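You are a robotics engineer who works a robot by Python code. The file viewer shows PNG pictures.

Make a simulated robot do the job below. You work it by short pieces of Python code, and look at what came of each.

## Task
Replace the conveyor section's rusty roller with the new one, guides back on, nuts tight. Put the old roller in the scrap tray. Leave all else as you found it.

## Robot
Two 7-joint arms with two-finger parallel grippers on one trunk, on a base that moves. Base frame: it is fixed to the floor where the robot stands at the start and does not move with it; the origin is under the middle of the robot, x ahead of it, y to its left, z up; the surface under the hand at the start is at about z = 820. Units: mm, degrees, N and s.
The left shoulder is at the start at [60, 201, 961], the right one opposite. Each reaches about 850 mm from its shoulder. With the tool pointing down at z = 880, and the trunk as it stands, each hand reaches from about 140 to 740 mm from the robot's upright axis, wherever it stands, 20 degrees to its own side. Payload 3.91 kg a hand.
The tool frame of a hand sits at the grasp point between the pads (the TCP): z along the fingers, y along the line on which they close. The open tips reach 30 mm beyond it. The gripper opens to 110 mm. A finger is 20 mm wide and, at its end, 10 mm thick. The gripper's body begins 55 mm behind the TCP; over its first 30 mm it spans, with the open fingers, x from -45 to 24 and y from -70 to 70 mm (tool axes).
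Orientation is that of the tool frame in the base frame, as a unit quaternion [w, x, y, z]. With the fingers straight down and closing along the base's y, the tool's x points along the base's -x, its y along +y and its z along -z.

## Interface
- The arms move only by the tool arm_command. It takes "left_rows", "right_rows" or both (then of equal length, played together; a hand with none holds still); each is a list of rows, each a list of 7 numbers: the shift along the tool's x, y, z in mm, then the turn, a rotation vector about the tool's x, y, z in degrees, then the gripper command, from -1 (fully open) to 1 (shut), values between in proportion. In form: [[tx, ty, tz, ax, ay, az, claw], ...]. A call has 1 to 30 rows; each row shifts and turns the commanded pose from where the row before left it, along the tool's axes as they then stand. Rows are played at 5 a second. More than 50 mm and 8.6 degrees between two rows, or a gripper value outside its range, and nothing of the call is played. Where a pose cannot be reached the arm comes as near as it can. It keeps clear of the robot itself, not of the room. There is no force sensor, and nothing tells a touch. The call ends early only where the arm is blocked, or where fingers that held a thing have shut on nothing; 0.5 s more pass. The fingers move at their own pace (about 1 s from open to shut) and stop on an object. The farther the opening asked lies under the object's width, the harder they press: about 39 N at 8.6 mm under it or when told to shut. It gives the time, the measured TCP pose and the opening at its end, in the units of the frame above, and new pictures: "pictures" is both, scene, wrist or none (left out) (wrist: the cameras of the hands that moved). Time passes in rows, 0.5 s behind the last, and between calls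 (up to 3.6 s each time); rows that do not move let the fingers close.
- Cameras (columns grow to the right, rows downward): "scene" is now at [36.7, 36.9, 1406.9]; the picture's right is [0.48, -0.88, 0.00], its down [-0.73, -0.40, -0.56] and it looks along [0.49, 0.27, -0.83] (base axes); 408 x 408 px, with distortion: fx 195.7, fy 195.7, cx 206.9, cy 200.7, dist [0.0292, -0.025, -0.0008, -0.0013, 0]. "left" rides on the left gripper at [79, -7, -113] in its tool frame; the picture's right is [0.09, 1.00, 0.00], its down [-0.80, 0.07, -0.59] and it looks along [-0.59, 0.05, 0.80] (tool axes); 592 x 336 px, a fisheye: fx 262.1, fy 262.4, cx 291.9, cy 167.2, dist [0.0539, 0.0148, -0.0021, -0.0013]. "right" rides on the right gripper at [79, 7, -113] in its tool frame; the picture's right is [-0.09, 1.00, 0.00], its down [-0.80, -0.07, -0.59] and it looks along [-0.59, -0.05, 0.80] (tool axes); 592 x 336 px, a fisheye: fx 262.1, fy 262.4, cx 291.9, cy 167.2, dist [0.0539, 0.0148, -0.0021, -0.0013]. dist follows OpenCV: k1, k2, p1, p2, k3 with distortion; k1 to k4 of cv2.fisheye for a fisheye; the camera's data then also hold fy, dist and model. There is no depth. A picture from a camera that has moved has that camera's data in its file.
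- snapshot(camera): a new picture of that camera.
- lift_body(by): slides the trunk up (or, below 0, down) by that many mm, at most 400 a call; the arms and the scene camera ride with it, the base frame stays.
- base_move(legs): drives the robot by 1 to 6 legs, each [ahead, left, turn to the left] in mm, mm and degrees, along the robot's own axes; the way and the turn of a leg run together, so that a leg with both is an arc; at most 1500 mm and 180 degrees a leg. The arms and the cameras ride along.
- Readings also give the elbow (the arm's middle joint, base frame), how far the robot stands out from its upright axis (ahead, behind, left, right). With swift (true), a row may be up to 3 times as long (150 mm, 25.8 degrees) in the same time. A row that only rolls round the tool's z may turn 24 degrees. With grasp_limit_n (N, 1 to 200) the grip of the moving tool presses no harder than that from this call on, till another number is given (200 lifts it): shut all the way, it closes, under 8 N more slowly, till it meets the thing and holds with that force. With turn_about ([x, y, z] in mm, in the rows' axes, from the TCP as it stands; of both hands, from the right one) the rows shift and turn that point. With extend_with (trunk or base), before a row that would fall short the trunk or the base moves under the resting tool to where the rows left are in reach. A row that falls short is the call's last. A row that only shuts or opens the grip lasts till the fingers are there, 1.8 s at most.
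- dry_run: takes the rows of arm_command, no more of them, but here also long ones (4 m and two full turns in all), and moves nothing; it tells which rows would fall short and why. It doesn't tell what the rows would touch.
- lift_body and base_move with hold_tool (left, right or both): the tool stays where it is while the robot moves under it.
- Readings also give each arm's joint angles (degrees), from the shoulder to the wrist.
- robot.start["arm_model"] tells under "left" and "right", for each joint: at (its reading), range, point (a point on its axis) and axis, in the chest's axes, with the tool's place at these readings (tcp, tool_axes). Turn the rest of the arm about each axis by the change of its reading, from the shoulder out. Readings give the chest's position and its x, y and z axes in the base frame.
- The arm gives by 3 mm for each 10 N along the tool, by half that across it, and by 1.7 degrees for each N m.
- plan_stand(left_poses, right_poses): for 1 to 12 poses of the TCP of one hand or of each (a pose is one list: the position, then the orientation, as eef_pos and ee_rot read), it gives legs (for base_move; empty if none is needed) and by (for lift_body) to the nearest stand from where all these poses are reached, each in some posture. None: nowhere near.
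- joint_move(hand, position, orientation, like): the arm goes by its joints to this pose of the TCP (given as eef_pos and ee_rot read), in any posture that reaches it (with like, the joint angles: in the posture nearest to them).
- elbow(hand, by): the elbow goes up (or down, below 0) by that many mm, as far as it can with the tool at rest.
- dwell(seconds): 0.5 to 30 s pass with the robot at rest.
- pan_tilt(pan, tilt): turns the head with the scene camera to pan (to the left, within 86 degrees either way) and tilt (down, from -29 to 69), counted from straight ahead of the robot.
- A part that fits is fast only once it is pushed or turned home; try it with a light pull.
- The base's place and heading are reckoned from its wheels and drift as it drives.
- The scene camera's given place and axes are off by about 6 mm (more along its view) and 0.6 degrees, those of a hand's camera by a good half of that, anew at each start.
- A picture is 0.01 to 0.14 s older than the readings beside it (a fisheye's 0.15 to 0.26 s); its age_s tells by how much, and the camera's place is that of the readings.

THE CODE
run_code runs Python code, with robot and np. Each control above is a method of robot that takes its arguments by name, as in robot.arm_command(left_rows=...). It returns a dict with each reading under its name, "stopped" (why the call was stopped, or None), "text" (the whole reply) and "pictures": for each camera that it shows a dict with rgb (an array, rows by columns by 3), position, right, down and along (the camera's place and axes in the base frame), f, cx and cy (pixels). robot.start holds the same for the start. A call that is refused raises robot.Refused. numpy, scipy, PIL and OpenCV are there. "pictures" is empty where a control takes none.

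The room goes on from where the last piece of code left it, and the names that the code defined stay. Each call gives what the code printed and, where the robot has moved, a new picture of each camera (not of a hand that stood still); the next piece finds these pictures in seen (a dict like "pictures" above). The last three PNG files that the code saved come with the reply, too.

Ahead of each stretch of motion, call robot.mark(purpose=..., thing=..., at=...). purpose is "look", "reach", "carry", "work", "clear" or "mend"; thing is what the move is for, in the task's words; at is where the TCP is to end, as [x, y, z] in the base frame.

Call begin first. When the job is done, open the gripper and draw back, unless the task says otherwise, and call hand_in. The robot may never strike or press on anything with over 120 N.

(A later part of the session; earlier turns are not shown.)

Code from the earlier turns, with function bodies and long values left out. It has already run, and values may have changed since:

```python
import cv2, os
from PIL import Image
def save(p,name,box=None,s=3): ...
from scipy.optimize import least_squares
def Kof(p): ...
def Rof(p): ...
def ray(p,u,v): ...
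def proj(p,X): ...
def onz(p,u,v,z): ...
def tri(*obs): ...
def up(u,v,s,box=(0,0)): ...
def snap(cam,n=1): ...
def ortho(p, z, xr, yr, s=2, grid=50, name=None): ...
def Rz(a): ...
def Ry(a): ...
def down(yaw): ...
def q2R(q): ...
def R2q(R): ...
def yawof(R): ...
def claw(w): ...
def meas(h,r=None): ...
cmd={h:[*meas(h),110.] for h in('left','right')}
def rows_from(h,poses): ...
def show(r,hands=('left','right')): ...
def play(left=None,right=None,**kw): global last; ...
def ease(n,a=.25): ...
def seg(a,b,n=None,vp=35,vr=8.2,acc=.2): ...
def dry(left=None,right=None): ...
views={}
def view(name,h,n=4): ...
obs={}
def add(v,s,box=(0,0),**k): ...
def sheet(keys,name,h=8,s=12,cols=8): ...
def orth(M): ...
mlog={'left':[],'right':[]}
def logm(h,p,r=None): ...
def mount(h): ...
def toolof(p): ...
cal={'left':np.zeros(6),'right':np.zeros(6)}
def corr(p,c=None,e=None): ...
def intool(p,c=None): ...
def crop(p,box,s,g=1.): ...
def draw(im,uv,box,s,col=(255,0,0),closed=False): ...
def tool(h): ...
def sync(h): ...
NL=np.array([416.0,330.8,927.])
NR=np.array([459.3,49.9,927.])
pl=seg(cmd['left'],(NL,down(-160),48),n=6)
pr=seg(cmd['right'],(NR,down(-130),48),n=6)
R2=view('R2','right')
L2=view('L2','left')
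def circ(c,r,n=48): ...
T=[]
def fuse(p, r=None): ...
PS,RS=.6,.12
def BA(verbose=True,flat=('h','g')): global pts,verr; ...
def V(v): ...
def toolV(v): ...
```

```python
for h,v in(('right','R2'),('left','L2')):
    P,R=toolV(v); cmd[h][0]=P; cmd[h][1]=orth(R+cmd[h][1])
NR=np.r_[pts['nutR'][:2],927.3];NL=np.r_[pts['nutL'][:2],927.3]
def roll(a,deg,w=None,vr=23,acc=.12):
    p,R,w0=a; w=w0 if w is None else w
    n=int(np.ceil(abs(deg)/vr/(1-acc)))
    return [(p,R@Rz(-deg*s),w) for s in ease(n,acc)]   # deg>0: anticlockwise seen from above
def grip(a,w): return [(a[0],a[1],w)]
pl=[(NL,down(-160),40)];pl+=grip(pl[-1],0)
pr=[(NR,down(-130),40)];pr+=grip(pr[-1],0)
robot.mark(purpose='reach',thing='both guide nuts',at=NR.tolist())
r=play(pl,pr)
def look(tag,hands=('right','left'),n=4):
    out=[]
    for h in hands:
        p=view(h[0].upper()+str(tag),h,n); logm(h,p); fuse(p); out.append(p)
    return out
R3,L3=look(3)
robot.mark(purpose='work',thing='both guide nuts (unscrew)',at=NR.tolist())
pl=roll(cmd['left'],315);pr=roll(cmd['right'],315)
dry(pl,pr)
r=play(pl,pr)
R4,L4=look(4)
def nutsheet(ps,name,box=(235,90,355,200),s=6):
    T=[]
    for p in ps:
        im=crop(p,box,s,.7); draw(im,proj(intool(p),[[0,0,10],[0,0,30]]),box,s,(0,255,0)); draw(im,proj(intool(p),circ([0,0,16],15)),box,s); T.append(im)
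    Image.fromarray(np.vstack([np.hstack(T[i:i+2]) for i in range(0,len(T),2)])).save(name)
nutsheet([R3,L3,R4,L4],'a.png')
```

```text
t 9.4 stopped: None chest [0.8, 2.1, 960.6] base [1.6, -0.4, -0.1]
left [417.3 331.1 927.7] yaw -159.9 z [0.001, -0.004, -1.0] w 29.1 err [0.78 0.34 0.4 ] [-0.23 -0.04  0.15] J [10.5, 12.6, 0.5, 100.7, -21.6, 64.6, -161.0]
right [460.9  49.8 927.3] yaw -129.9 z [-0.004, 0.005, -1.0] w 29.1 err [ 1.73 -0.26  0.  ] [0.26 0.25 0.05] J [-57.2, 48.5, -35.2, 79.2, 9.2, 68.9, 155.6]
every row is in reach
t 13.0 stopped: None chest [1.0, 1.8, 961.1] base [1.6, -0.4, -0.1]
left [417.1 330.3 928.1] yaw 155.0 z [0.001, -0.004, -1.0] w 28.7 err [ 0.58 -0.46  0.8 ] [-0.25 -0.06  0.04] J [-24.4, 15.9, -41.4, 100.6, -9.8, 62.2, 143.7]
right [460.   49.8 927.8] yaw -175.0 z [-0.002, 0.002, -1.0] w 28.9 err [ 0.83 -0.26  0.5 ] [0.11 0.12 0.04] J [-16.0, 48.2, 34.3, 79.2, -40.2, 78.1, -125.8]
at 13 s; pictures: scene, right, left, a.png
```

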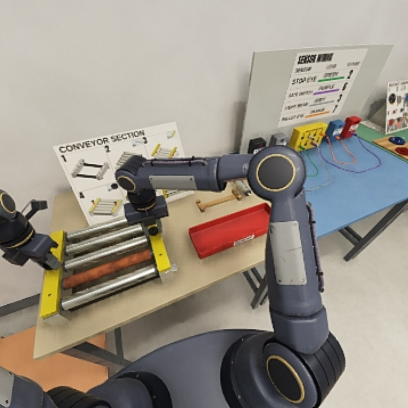

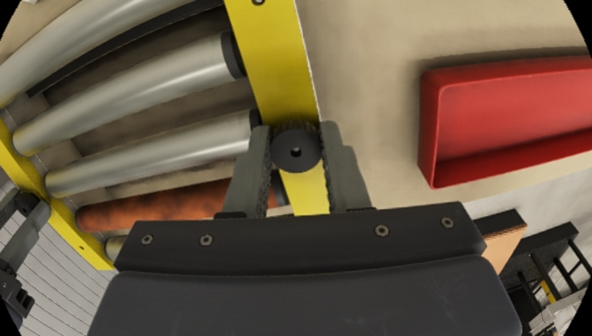

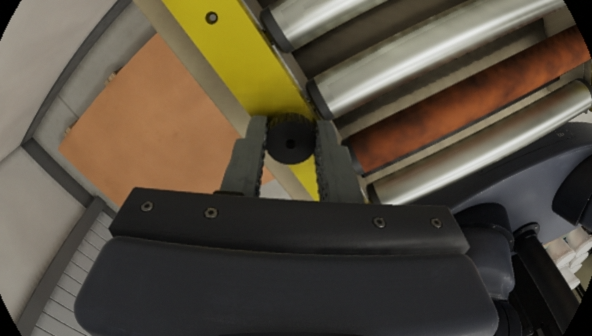

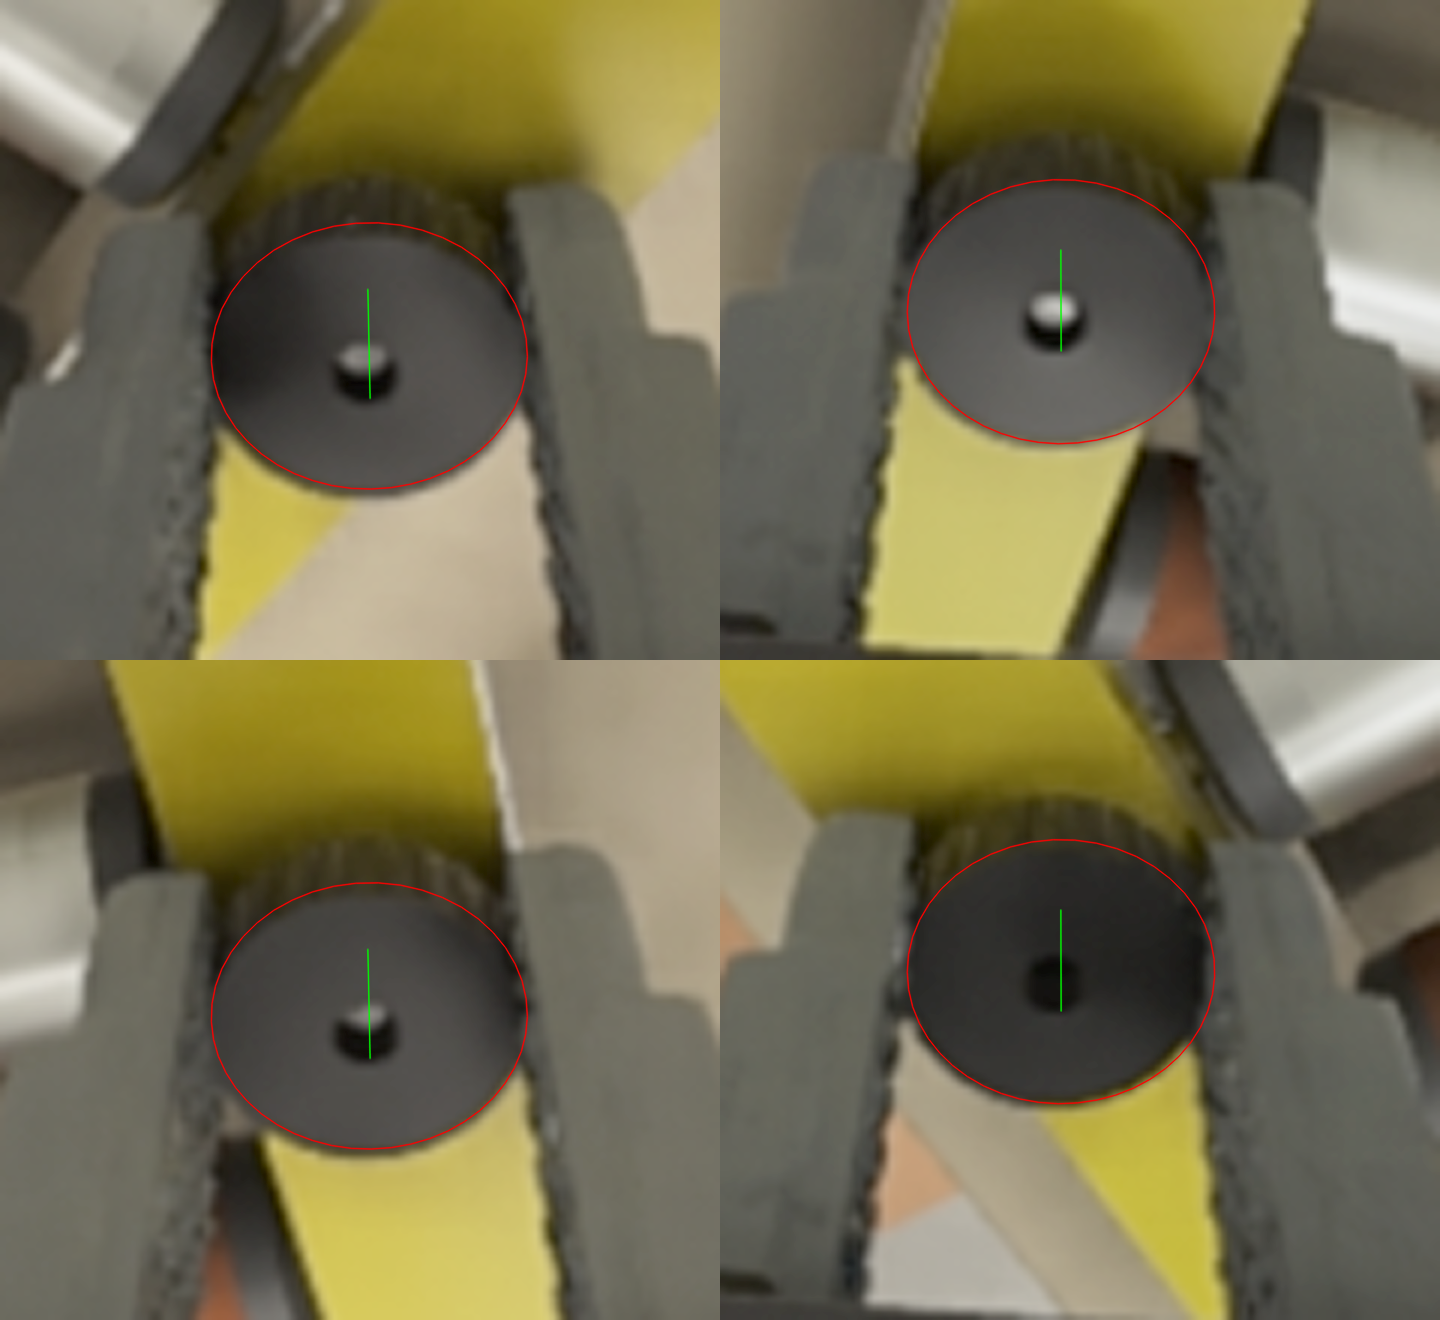

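```python
def shift(a,d,w=None): return [(np.array(a[0])+np.array(d,float),a[1],a[2] if w is None else w)]
S2=snap('scene',4)
robot.mark(purpose='work',thing='both guide nuts (light pull)',at=(NR+[0,0,4]).tolist())
r=play(shift(cmd['left'],[0,0,4]),shift(cmd['right'],[0,0,4]))
R5,L5=look(5)
def diffim(a,b):
    g=lambda p:cv2.cvtColor(p['rgb'],cv2.COLOR_RGB2GRAY); return np.dstack([g(a),g(b),g(b)])
save(np.vstack([diffim(R4,R5),diffim(L4,L5)]),'b.png',None,2)
nutsheet([R4,L4,R5,L5],'a.png')
save(S2,'c.png',(130,120,330,270),7)
```

```text
t 13.4 stopped: None chest [2.3, 1.5, 961.2] base [1.6, -0.4, -0.1]
left [417.1 330.3 928.1] yaw 155.2 z [0.001, -0.004, -1.0] w 28.7 err [ 0.58 -0.46 -3.2 ] [-0.25 -0.06  0.18] J [-24.6, 15.6, -41.5, 100.7, -9.9, 62.3, 143.9]
right [460.1  49.8 927.8] yaw -174.8 z [-0.004, 0.002, -1.0] w 28.9 err [ 0.93 -0.26 -3.5 ] [0.1  0.23 0.16] J [-16.0, 48.0, 34.4, 79.3, -40.1, 78.1, -125.9]
at 13 s; pictures: scene, b.png, a.png, c.png
```

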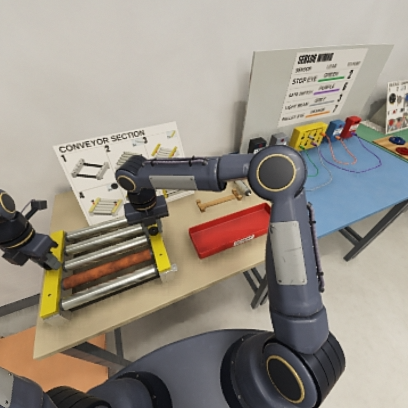

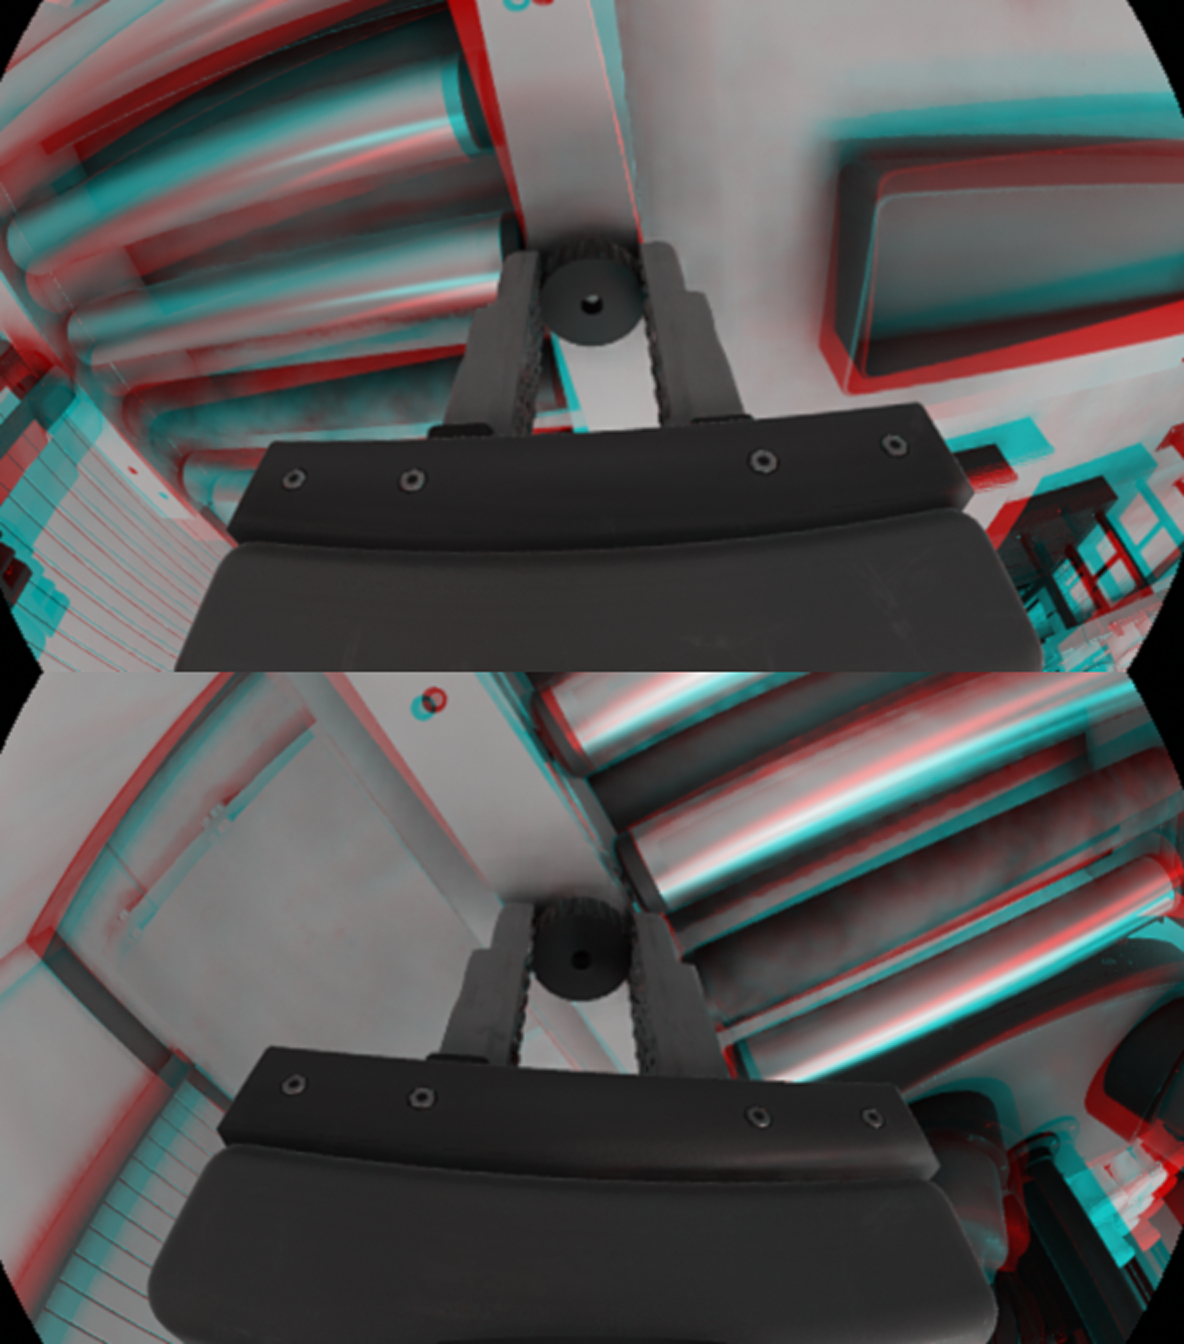

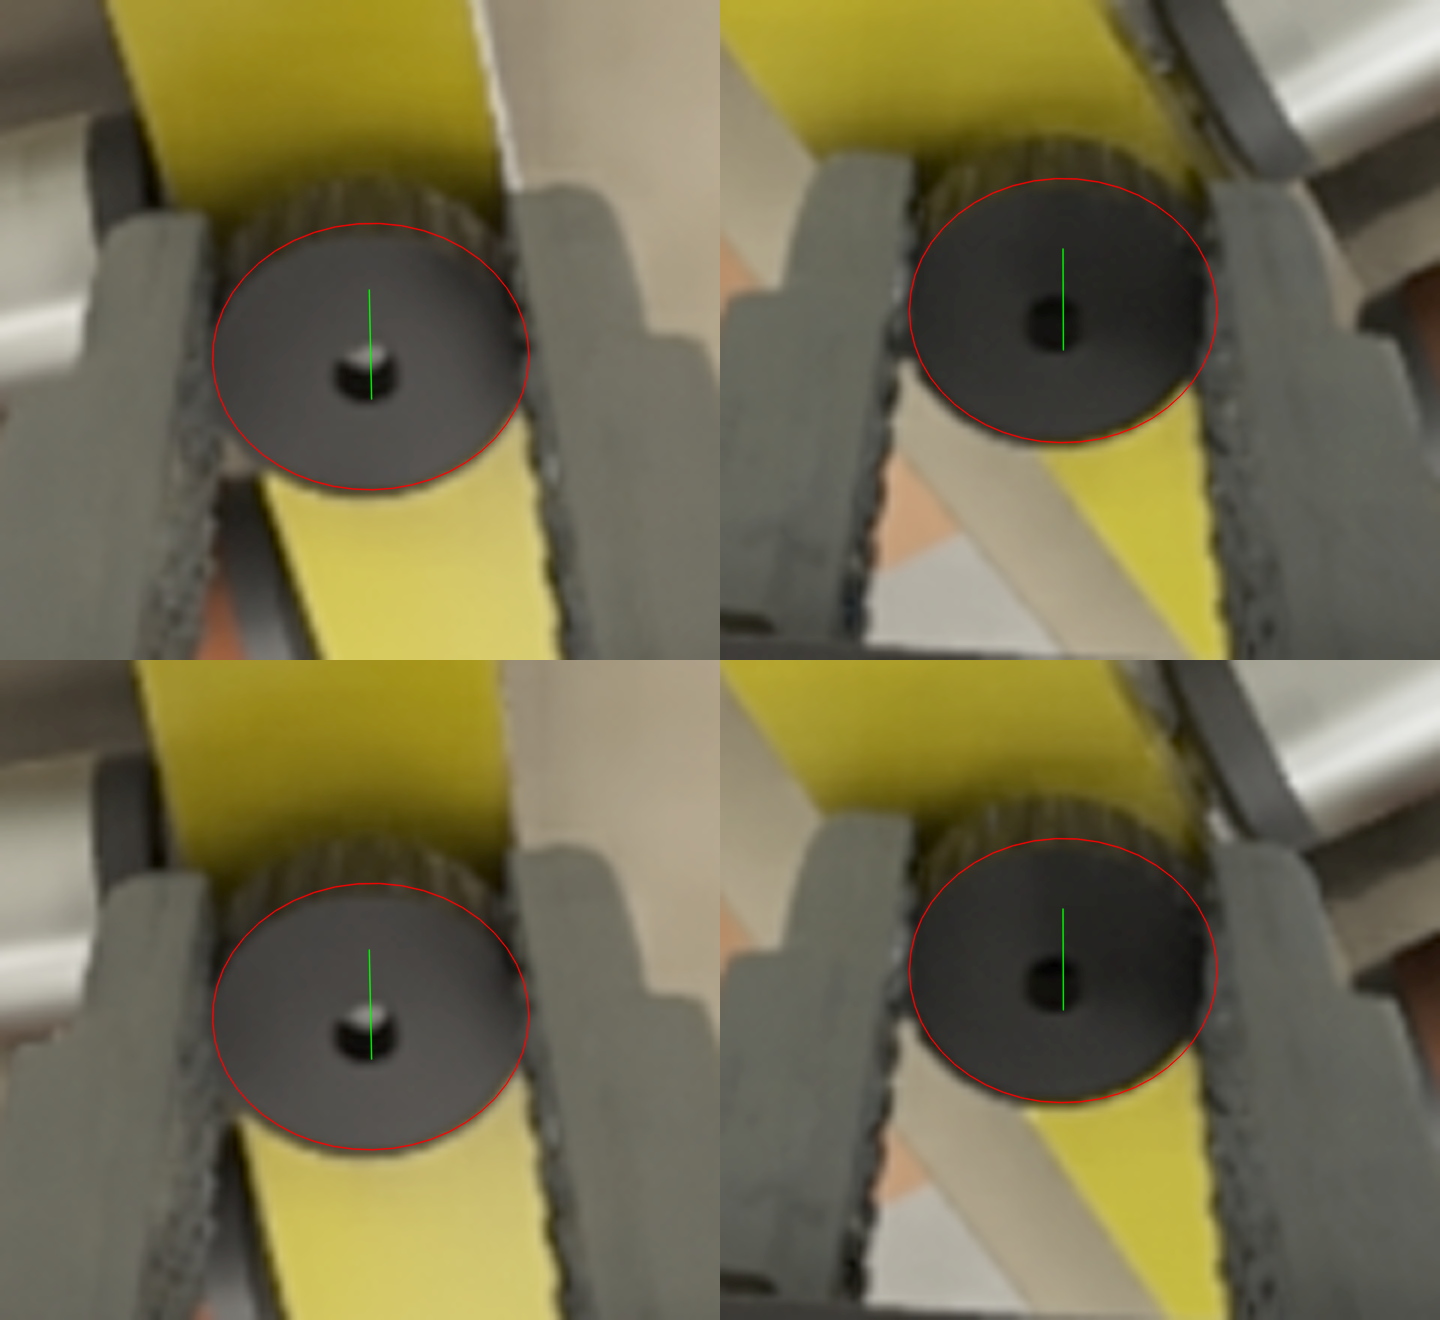

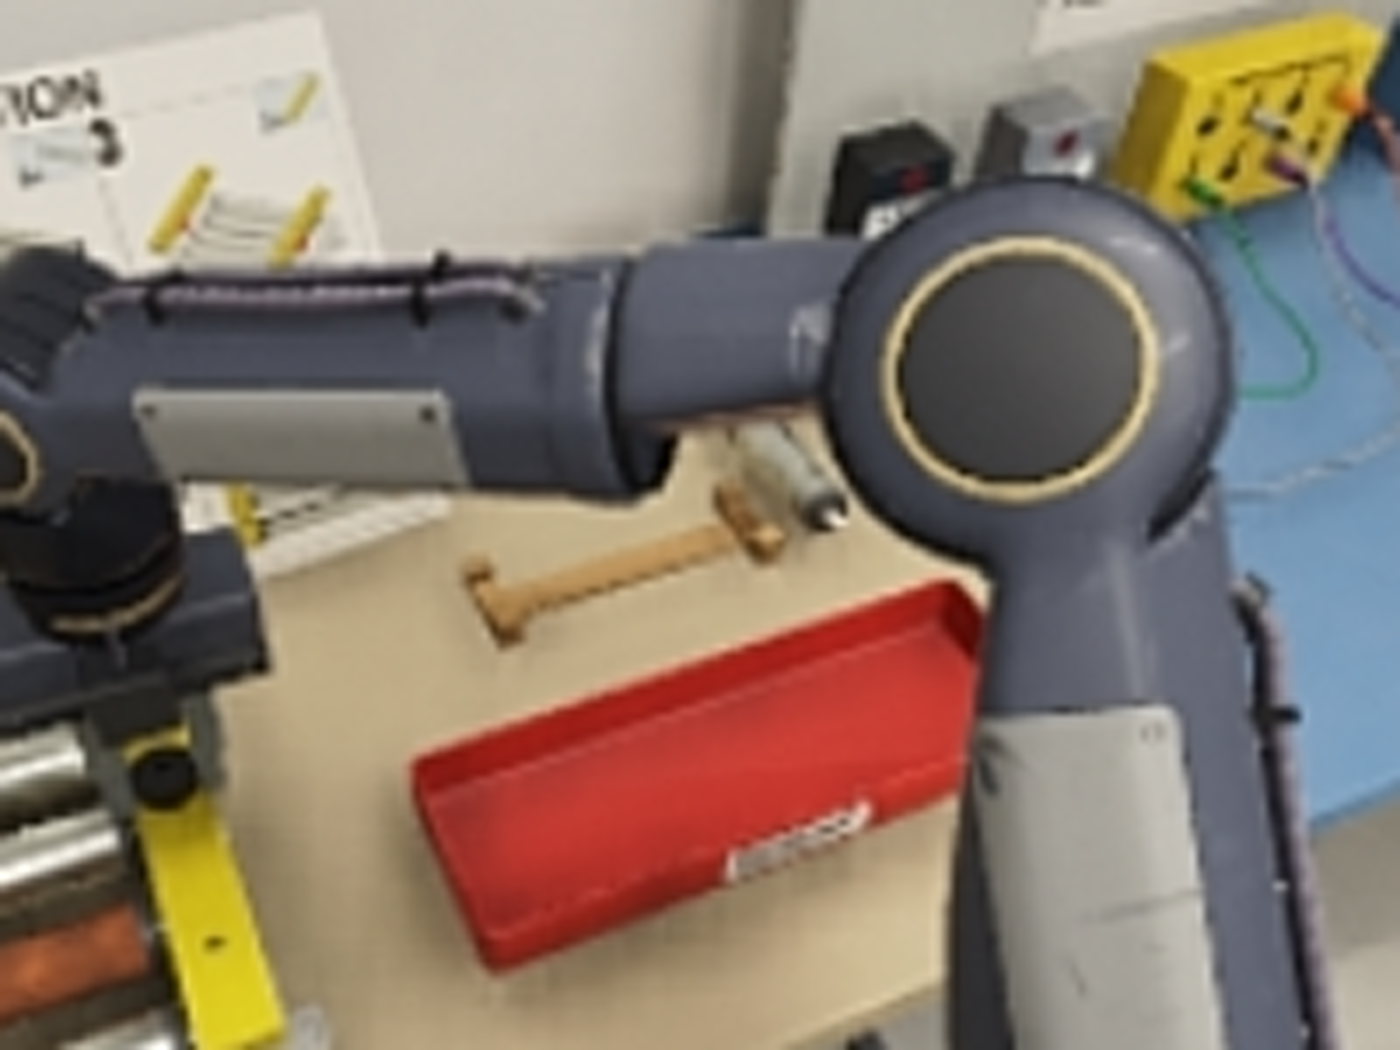

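```python
def hold(a,n=2): return [a]*n
def stroke(h,back,fwd,dz0=-3,dz1=3):
    p=shift(cmd[h],[0,0,dz0]); p+=grip(p[-1],44); p+=roll(p[-1],back); p+=hold(p[-1],1); p+=grip(p[-1],0); p+=shift(p[-1],[0,0,dz1]); p+=roll(p[-1],fwd); p+=hold(p[-1],2); return p
pl=stroke('left',-320,335); pr=stroke('right',-320,335)
print(len(pl))
dry(pl[:30],pr[:30])
robot.mark(purpose='work',thing='both guide nuts (unscrew)',at=(NR+[0,0,4]).tolist())
k=20
r=play(pl[:k],pr[:k])
if not r['stopped']: r=play(pl[k:],pr[k:])
R6,L6=look(6)
nutsheet([R5,L5,R6,L6],'a.png')
```

```text
40
every row is in reach
t 18.9 stopped: None chest [1.4, 1.1, 961.4] base [1.6, -0.4, -0.1]
left [416.9 330.5 928. ] yaw -165.1 z [0.003, -0.004, -1.0] w 29.3 err [ 0.38 -0.26 -0.3 ] [-0.21 -0.14 -0.07] J [12.5, 12.5, 3.1, 100.8, -22.6, 64.8, -165.3]
right [460.2  50.8 929. ] yaw -135.2 z [0.0, 0.004, -1.0] w 29.3 err [1.03 0.74 0.7 ] [ 0.26 -0.02 -0.23] J [-58.6, 49.1, -37.6, 79.1, 11.0, 69.2, 159.7]
t 23.0 stopped: None chest [1.4, 0.8, 958.9] base [1.6, -0.4, -0.1]
left [417.3 330.5 930.2] yaw 170.4 z [0.0, 0.002, -1.0] w 29.3 err [ 0.78 -0.26 -1.1 ] [ 0.11 -0.01  0.36] J [-25.7, 15.6, -42.6, 100.7, -10.0, 62.3, 159.3]
right [461.7  50.8 928.8] yaw -159.8 z [0.001, 0.004, -1.0] w 29.3 err [ 2.53  0.74 -2.5 ] [ 0.25 -0.07  0.17] J [-15.1, 48.4, 36.4, 79.2, -41.4, 79.0, -140.2]
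at 23 s; pictures: scene, right, left, a.png
```

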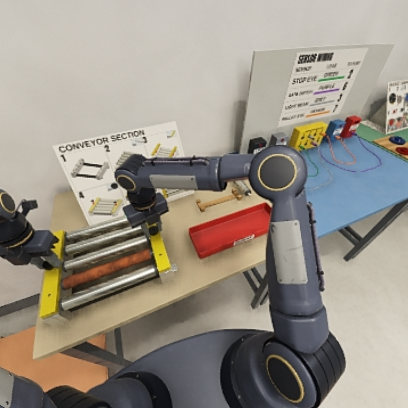

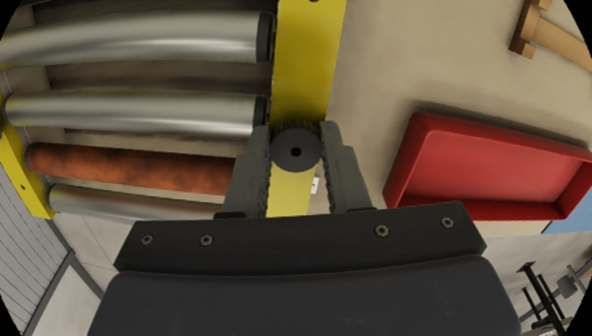

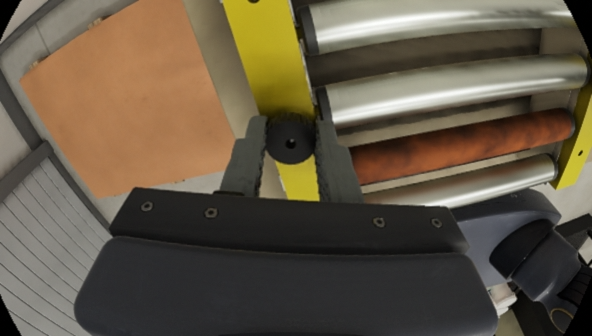

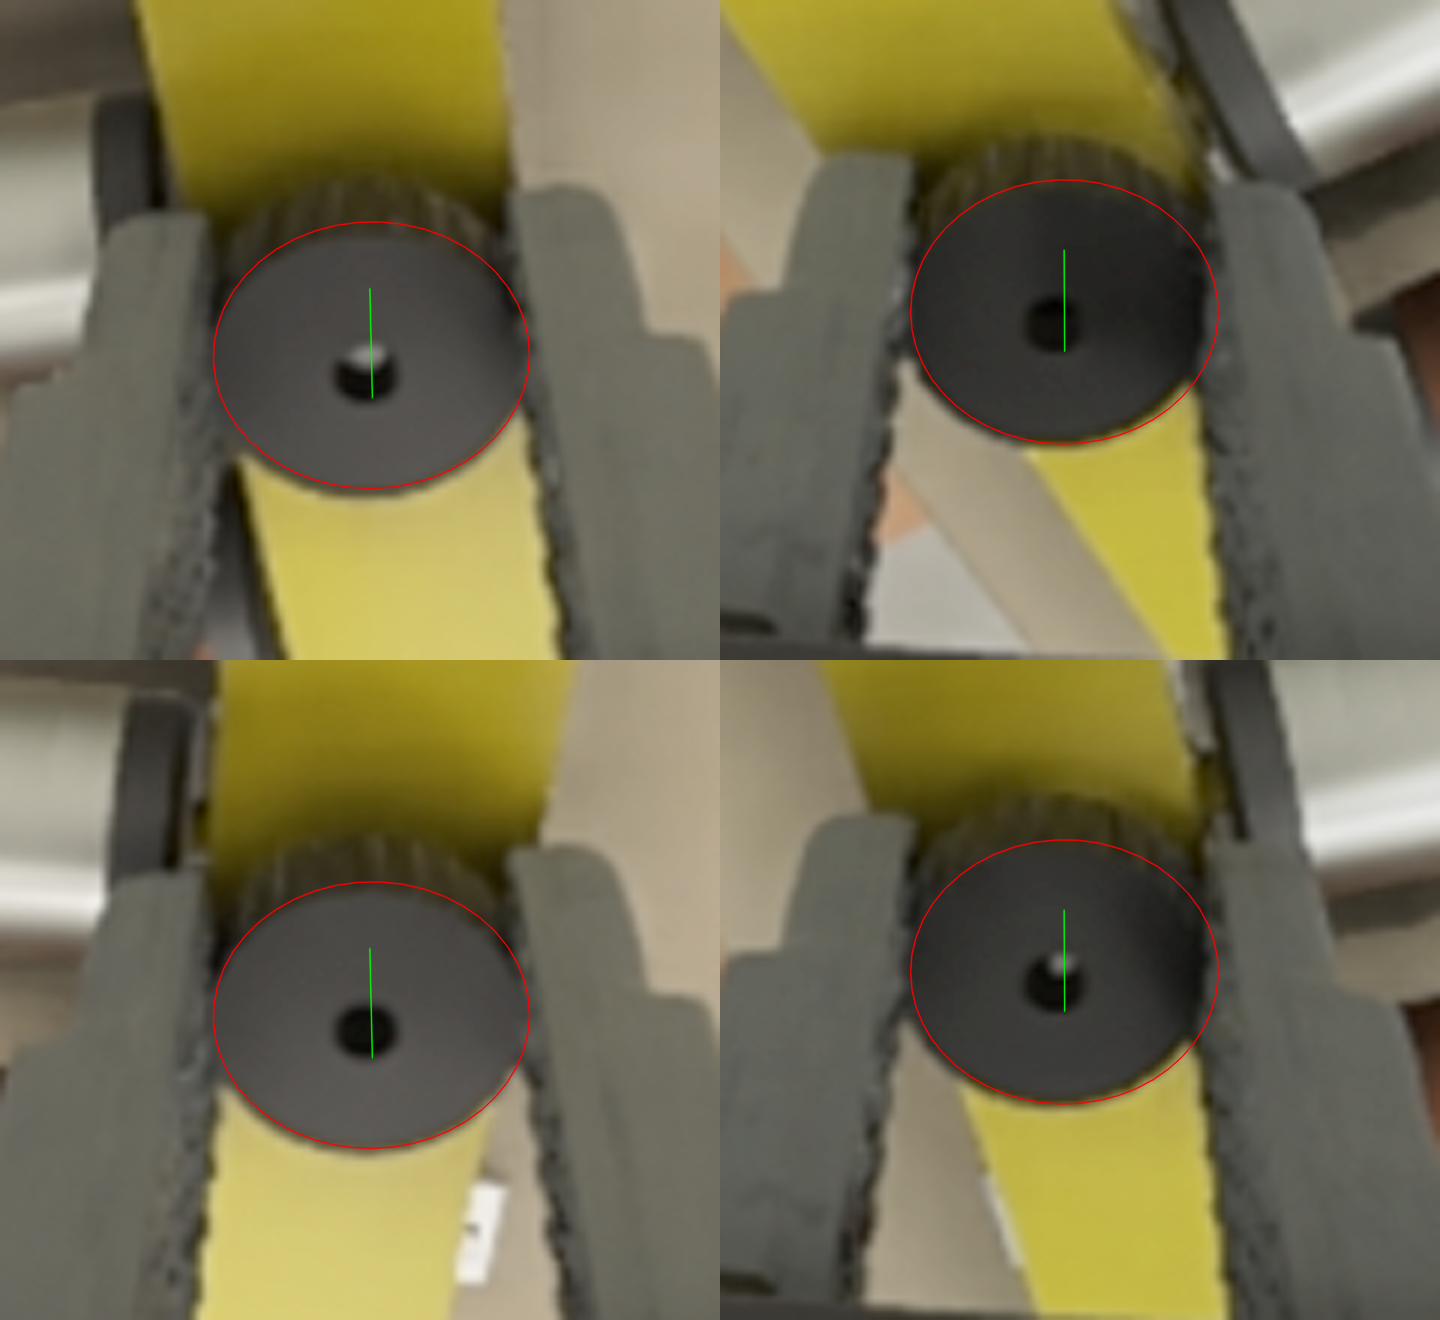

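```python
for v in('R3','R4','R5','R6','L3','L4','L5','L6'): print(v,views[v]['tool'][0])
robot.mark(purpose='work',thing='both guide nuts (light pull)',at=(NR+[0,0,7]).tolist())
pl=shift(cmd['left'],[0,0,3]);pr=shift(cmd['right'],[0,0,3])
r=play(pl*3,pr*3)
R7,L7=look(7)
print(R7['tool'][0],L7['tool'][0])
save(np.vstack([diffim(R6,R7),diffim(L6,L7)]),'b.png',None,2)
nutsheet([R6,L6,R7,L7],'a.png')
```

```text
R3 [460.74  50.12 927.12]
R4 [459.96  50.41 927.3 ]
R5 [460.    50.35 927.35]
R6 [461.28  51.02 929.37]
L3 [416.76 331.34 927.18]
L4 [417.05 331.28 928.21]
L5 [417.05 331.17 928.19]
L6 [417.7  330.96 929.84]
t 23.7 stopped: None chest [2.9, 1.1, 959.5] base [1.6, -0.4, -0.1]
left [417.3 330.5 930.2] yaw 170.2 z [0.0, 0.002, -1.0] w 29.3 err [ 0.78 -0.26 -4.1 ] [ 0.11 -0.01  0.24] J [-25.8, 15.4, -42.6, 100.8, -10.2, 62.5, 159.3]
right [461.7  50.8 928.8] yaw -159.9 z [-0.0, 0.002, -1.0] w 29.3 err [ 2.53  0.74 -5.5 ] [0.11 0.02 0.15] J [-15.1, 48.2, 36.3, 79.3, -41.4, 79.0, -140.1]
[461.32  51.04 929.3 ] [417.64 330.93 929.88]
at 24 s; pictures: scene, b.png, a.png
```

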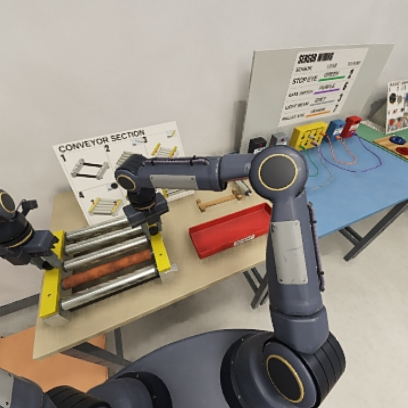

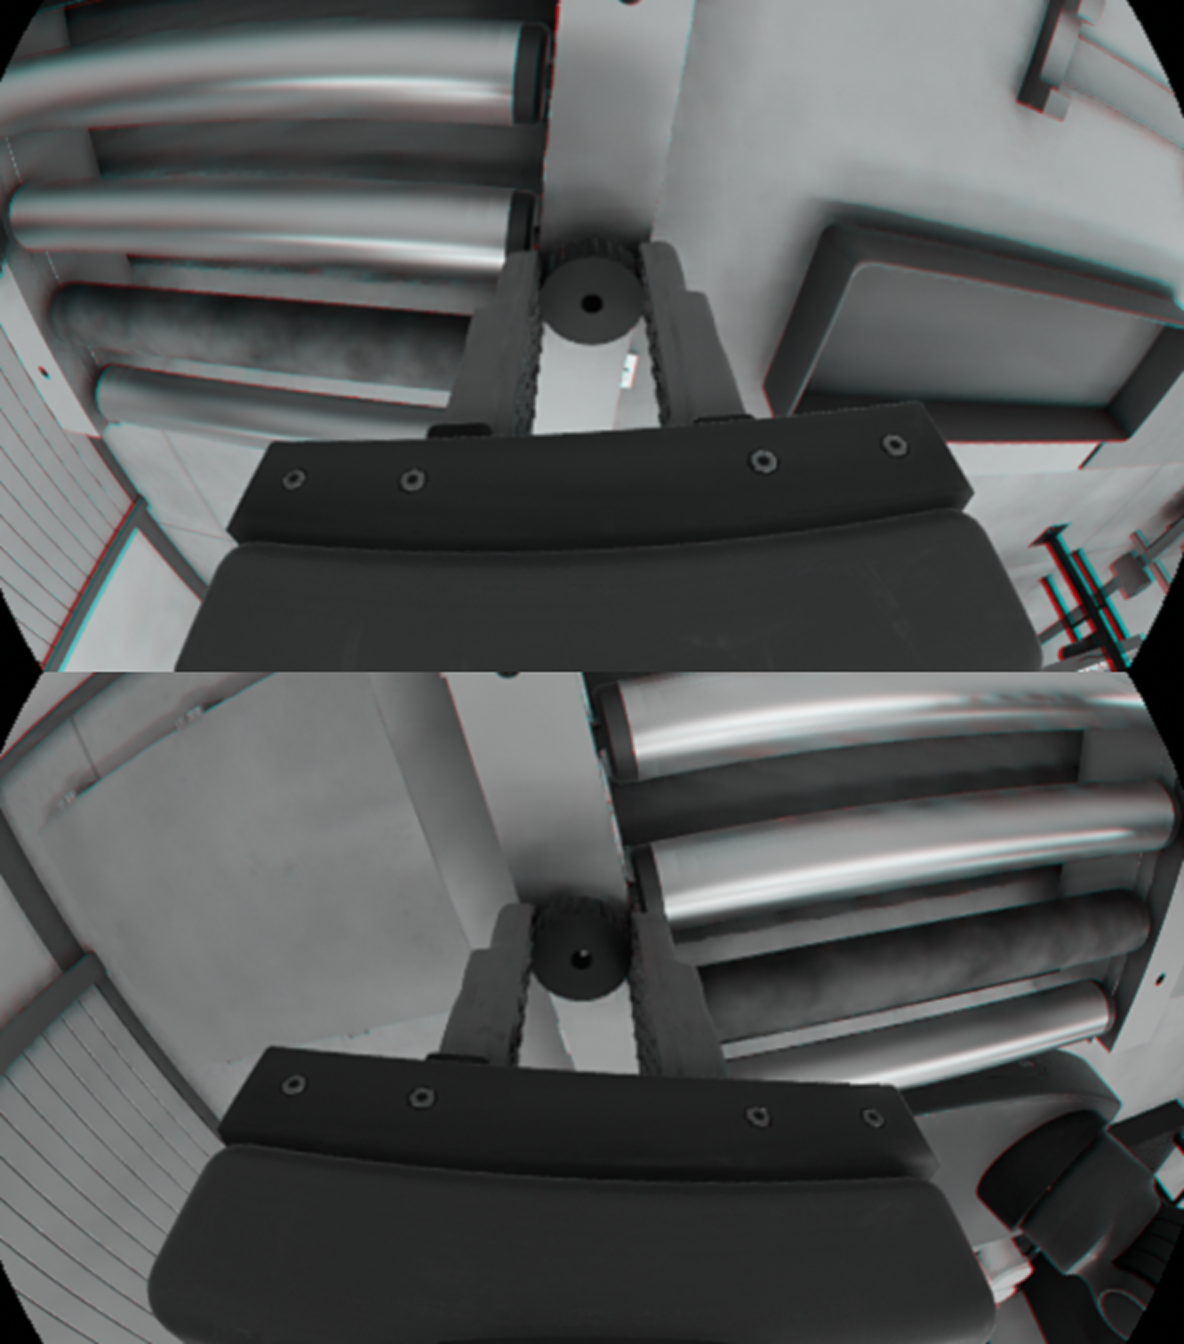

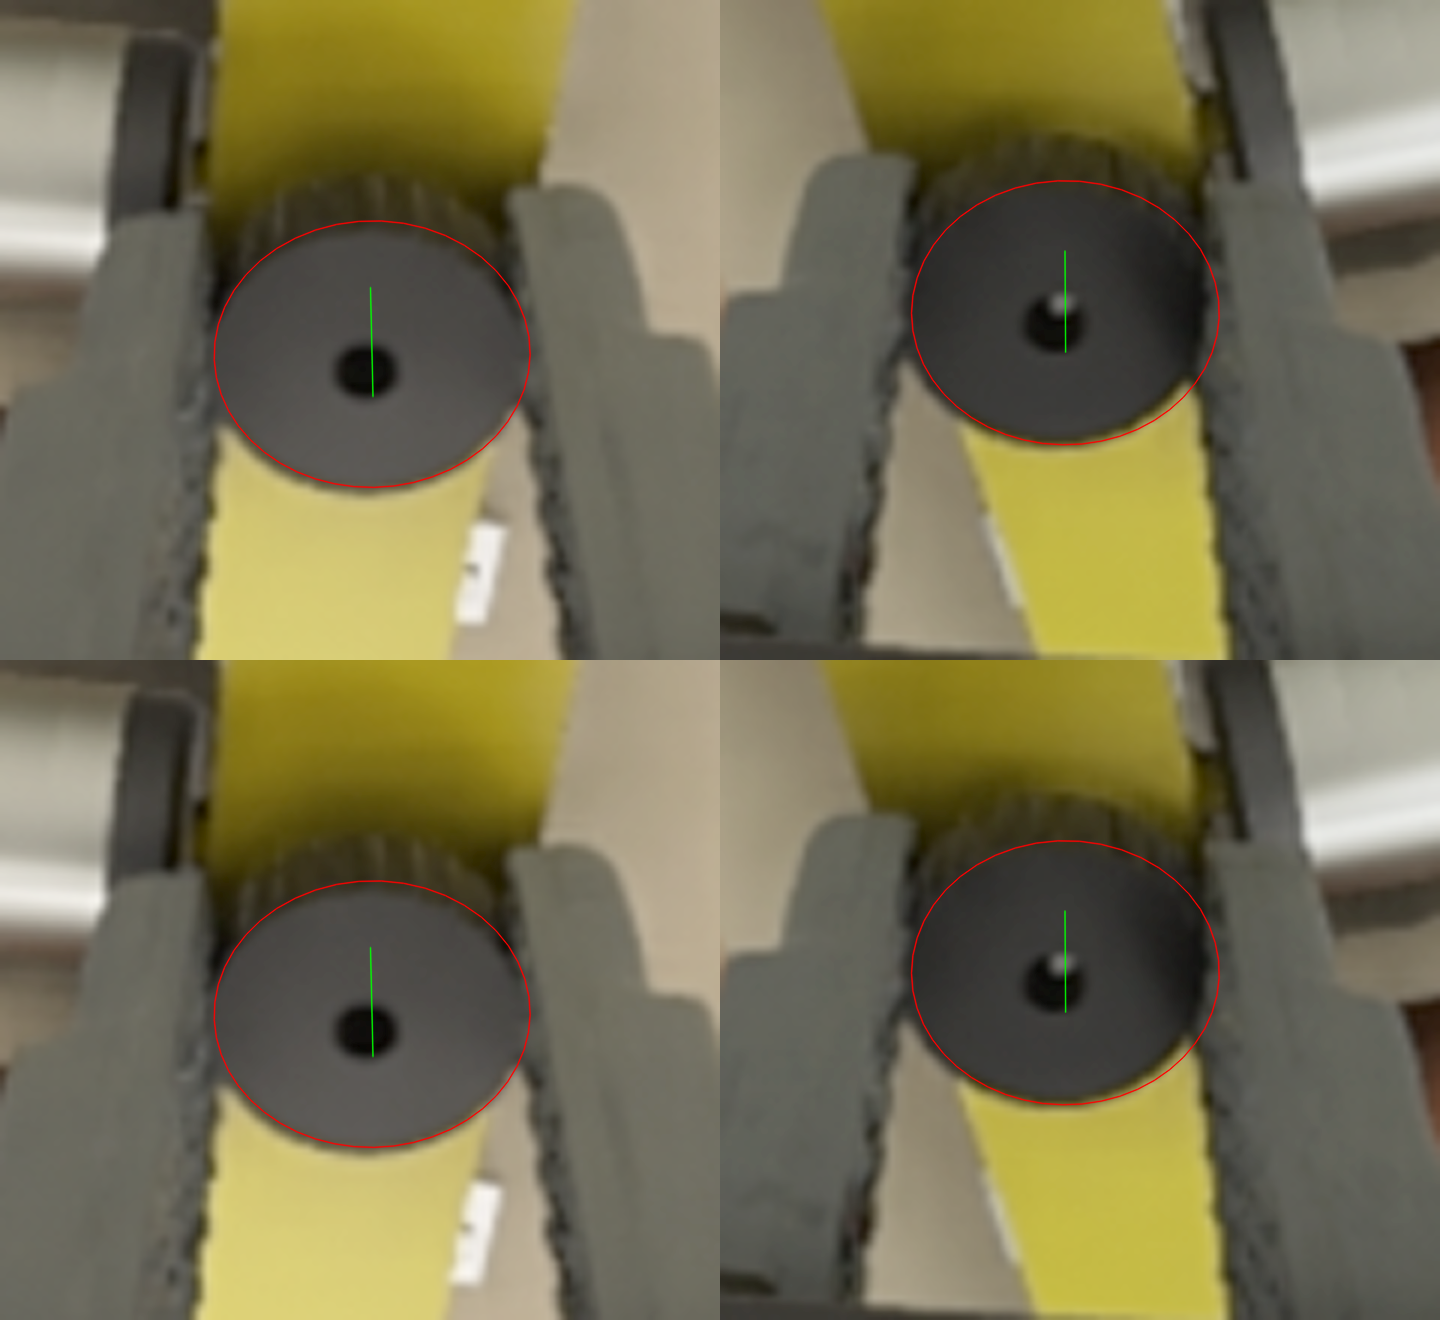

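```python
def do_stroke(back,fwd,dz0,dz1,hands=('left','right')):
    P={h:stroke(h,back,fwd,dz0,dz1) for h in hands}
    k=4+len(roll(cmd[hands[0]],back))
    r=play(**{h:v[:k] for h,v in P.items()})
    if not r['stopped']: r=play(**{h:v[k:] for h,v in P.items()})
    return r
robot.mark(purpose='work',thing='both guide nuts (unscrew)',at=(NR+[0,0,8]).tolist())
r=do_stroke(-335,335,-5,6)
R8,L8=look(8)
print(R8['tool'][0],L8['tool'][0],cmd['left'][0])
nutsheet([R7,L7,R8,L8],'a.png')
```

```text
t 29.5 stopped: None chest [1.9, 1.2, 961.5] base [1.6, -0.4, -0.1]
left [417.5 330.7 929.9] yaw -165.1 z [0.0, -0.002, -1.0] w 29.0 err [ 0.98 -0.06  0.6 ] [-0.11 -0.01 -0.05] J [12.9, 12.6, 3.8, 100.5, -22.7, 65.3, -165.1]
right [461.5  51.1 928.4] yaw -135.3 z [0.0, 0.0, -1.0] w 28.7 err [ 2.33  1.04 -0.9 ] [ 0.    0.   -0.33] J [-58.3, 48.8, -37.0, 79.1, 10.4, 69.3, 160.2]
t 33.6 stopped: None chest [2.9, 2.1, 960.1] base [1.6, -0.4, -0.1]
left [416.3 330.5 929.8] yaw 170.1 z [0.004, -0.004, -1.0] w 29.0 err [-0.22 -0.26 -5.5 ] [-0.25 -0.21  0.13] J [-23.5, 14.8, -39.8, 100.8, -10.9, 62.5, 159.8]
right [461.   50.  928.7] yaw -160.0 z [0.002, 0.002, -1.0] w 28.7 err [ 1.83 -0.06 -6.6 ] [ 0.13 -0.09  0.04] J [-15.0, 48.3, 36.5, 79.3, -41.4, 79.1, -140.1]
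[460.38  50.21 929.31] [416.39 330.7  930.06] [416.52 330.76 935.3 ]
at 34 s; pictures: scene, a.png
```

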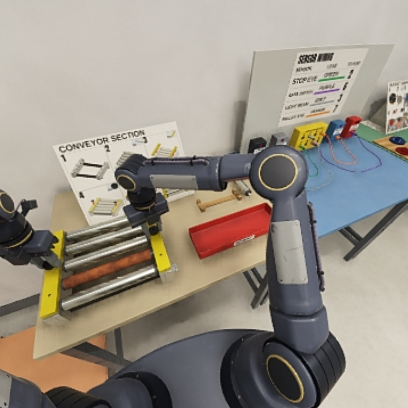

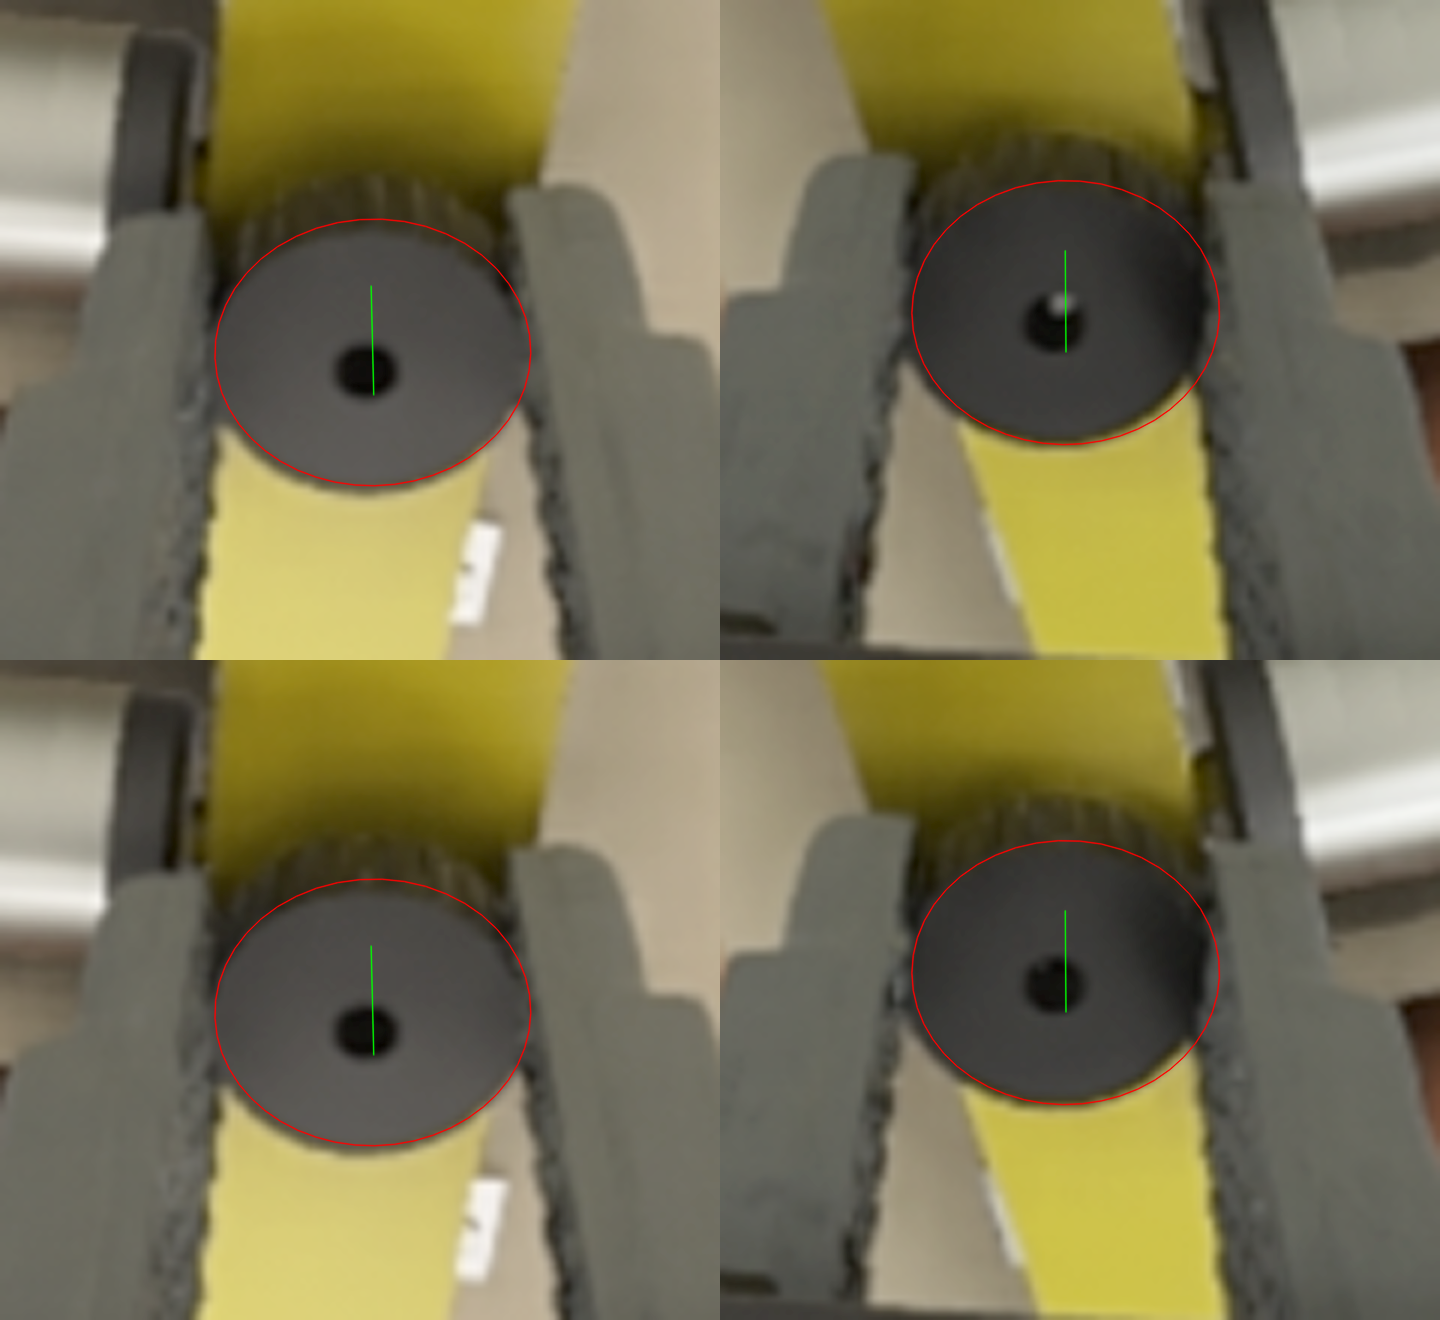

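```python
robot.mark(purpose='work',thing='both guide nuts (unscrew)',at=(NR+[0,0,9]).tolist())
r=do_stroke(-335,335,-5,6)
R9,L9=look(9)
print(R9['tool'][0],L9['tool'][0],cmd['left'][0])
nutsheet([R8,L8,R9,L9],'a.png')
save(np.vstack([diffim(R7,R9),diffim(L7,L9)]),'b.png',None,2)
```

```text
t 39.3 stopped: None chest [2.0, -0.5, 959.6] base [1.6, -0.4, -0.1]
left [416.6 330.8 929.8] yaw -165.1 z [-0.001, -0.006, -1.0] w 28.9 err [ 0.08  0.04 -0.5 ] [-0.36  0.07 -0.07] J [13.9, 12.6, 4.7, 100.3, -22.6, 65.5, -165.2]
right [460.6  50.1 928.9] yaw -135.1 z [-0.005, 0.002, -1.0] w 29.1 err [ 1.43  0.04 -1.4 ] [ 0.12  0.3  -0.08] J [-58.1, 48.8, -36.9, 78.8, 10.4, 69.6, 160.0]
t 43.5 stopped: None chest [2.2, 0.2, 961.4] base [1.6, -0.4, -0.1]
left [416.7 330.9 931.3] yaw 170.2 z [-0.001, -0.006, -1.0] w 28.6 err [ 0.18  0.14 -5.  ] [-0.34  0.03  0.24] J [-22.1, 14.8, -38.2, 100.5, -11.2, 62.9, 160.3]
right [461.2  50.  931.6] yaw -159.9 z [-0.002, 0.002, -1.0] w 29.1 err [ 2.03 -0.06 -4.7 ] [0.09 0.13 0.15] J [-15.0, 48.4, 36.6, 79.0, -41.4, 79.4, -140.1]
[460.34  49.83 931.74] [417.14 331.32 931.36] [416.52 330.76 936.3 ]
at 43 s; pictures: scene, a.png, b.png
```

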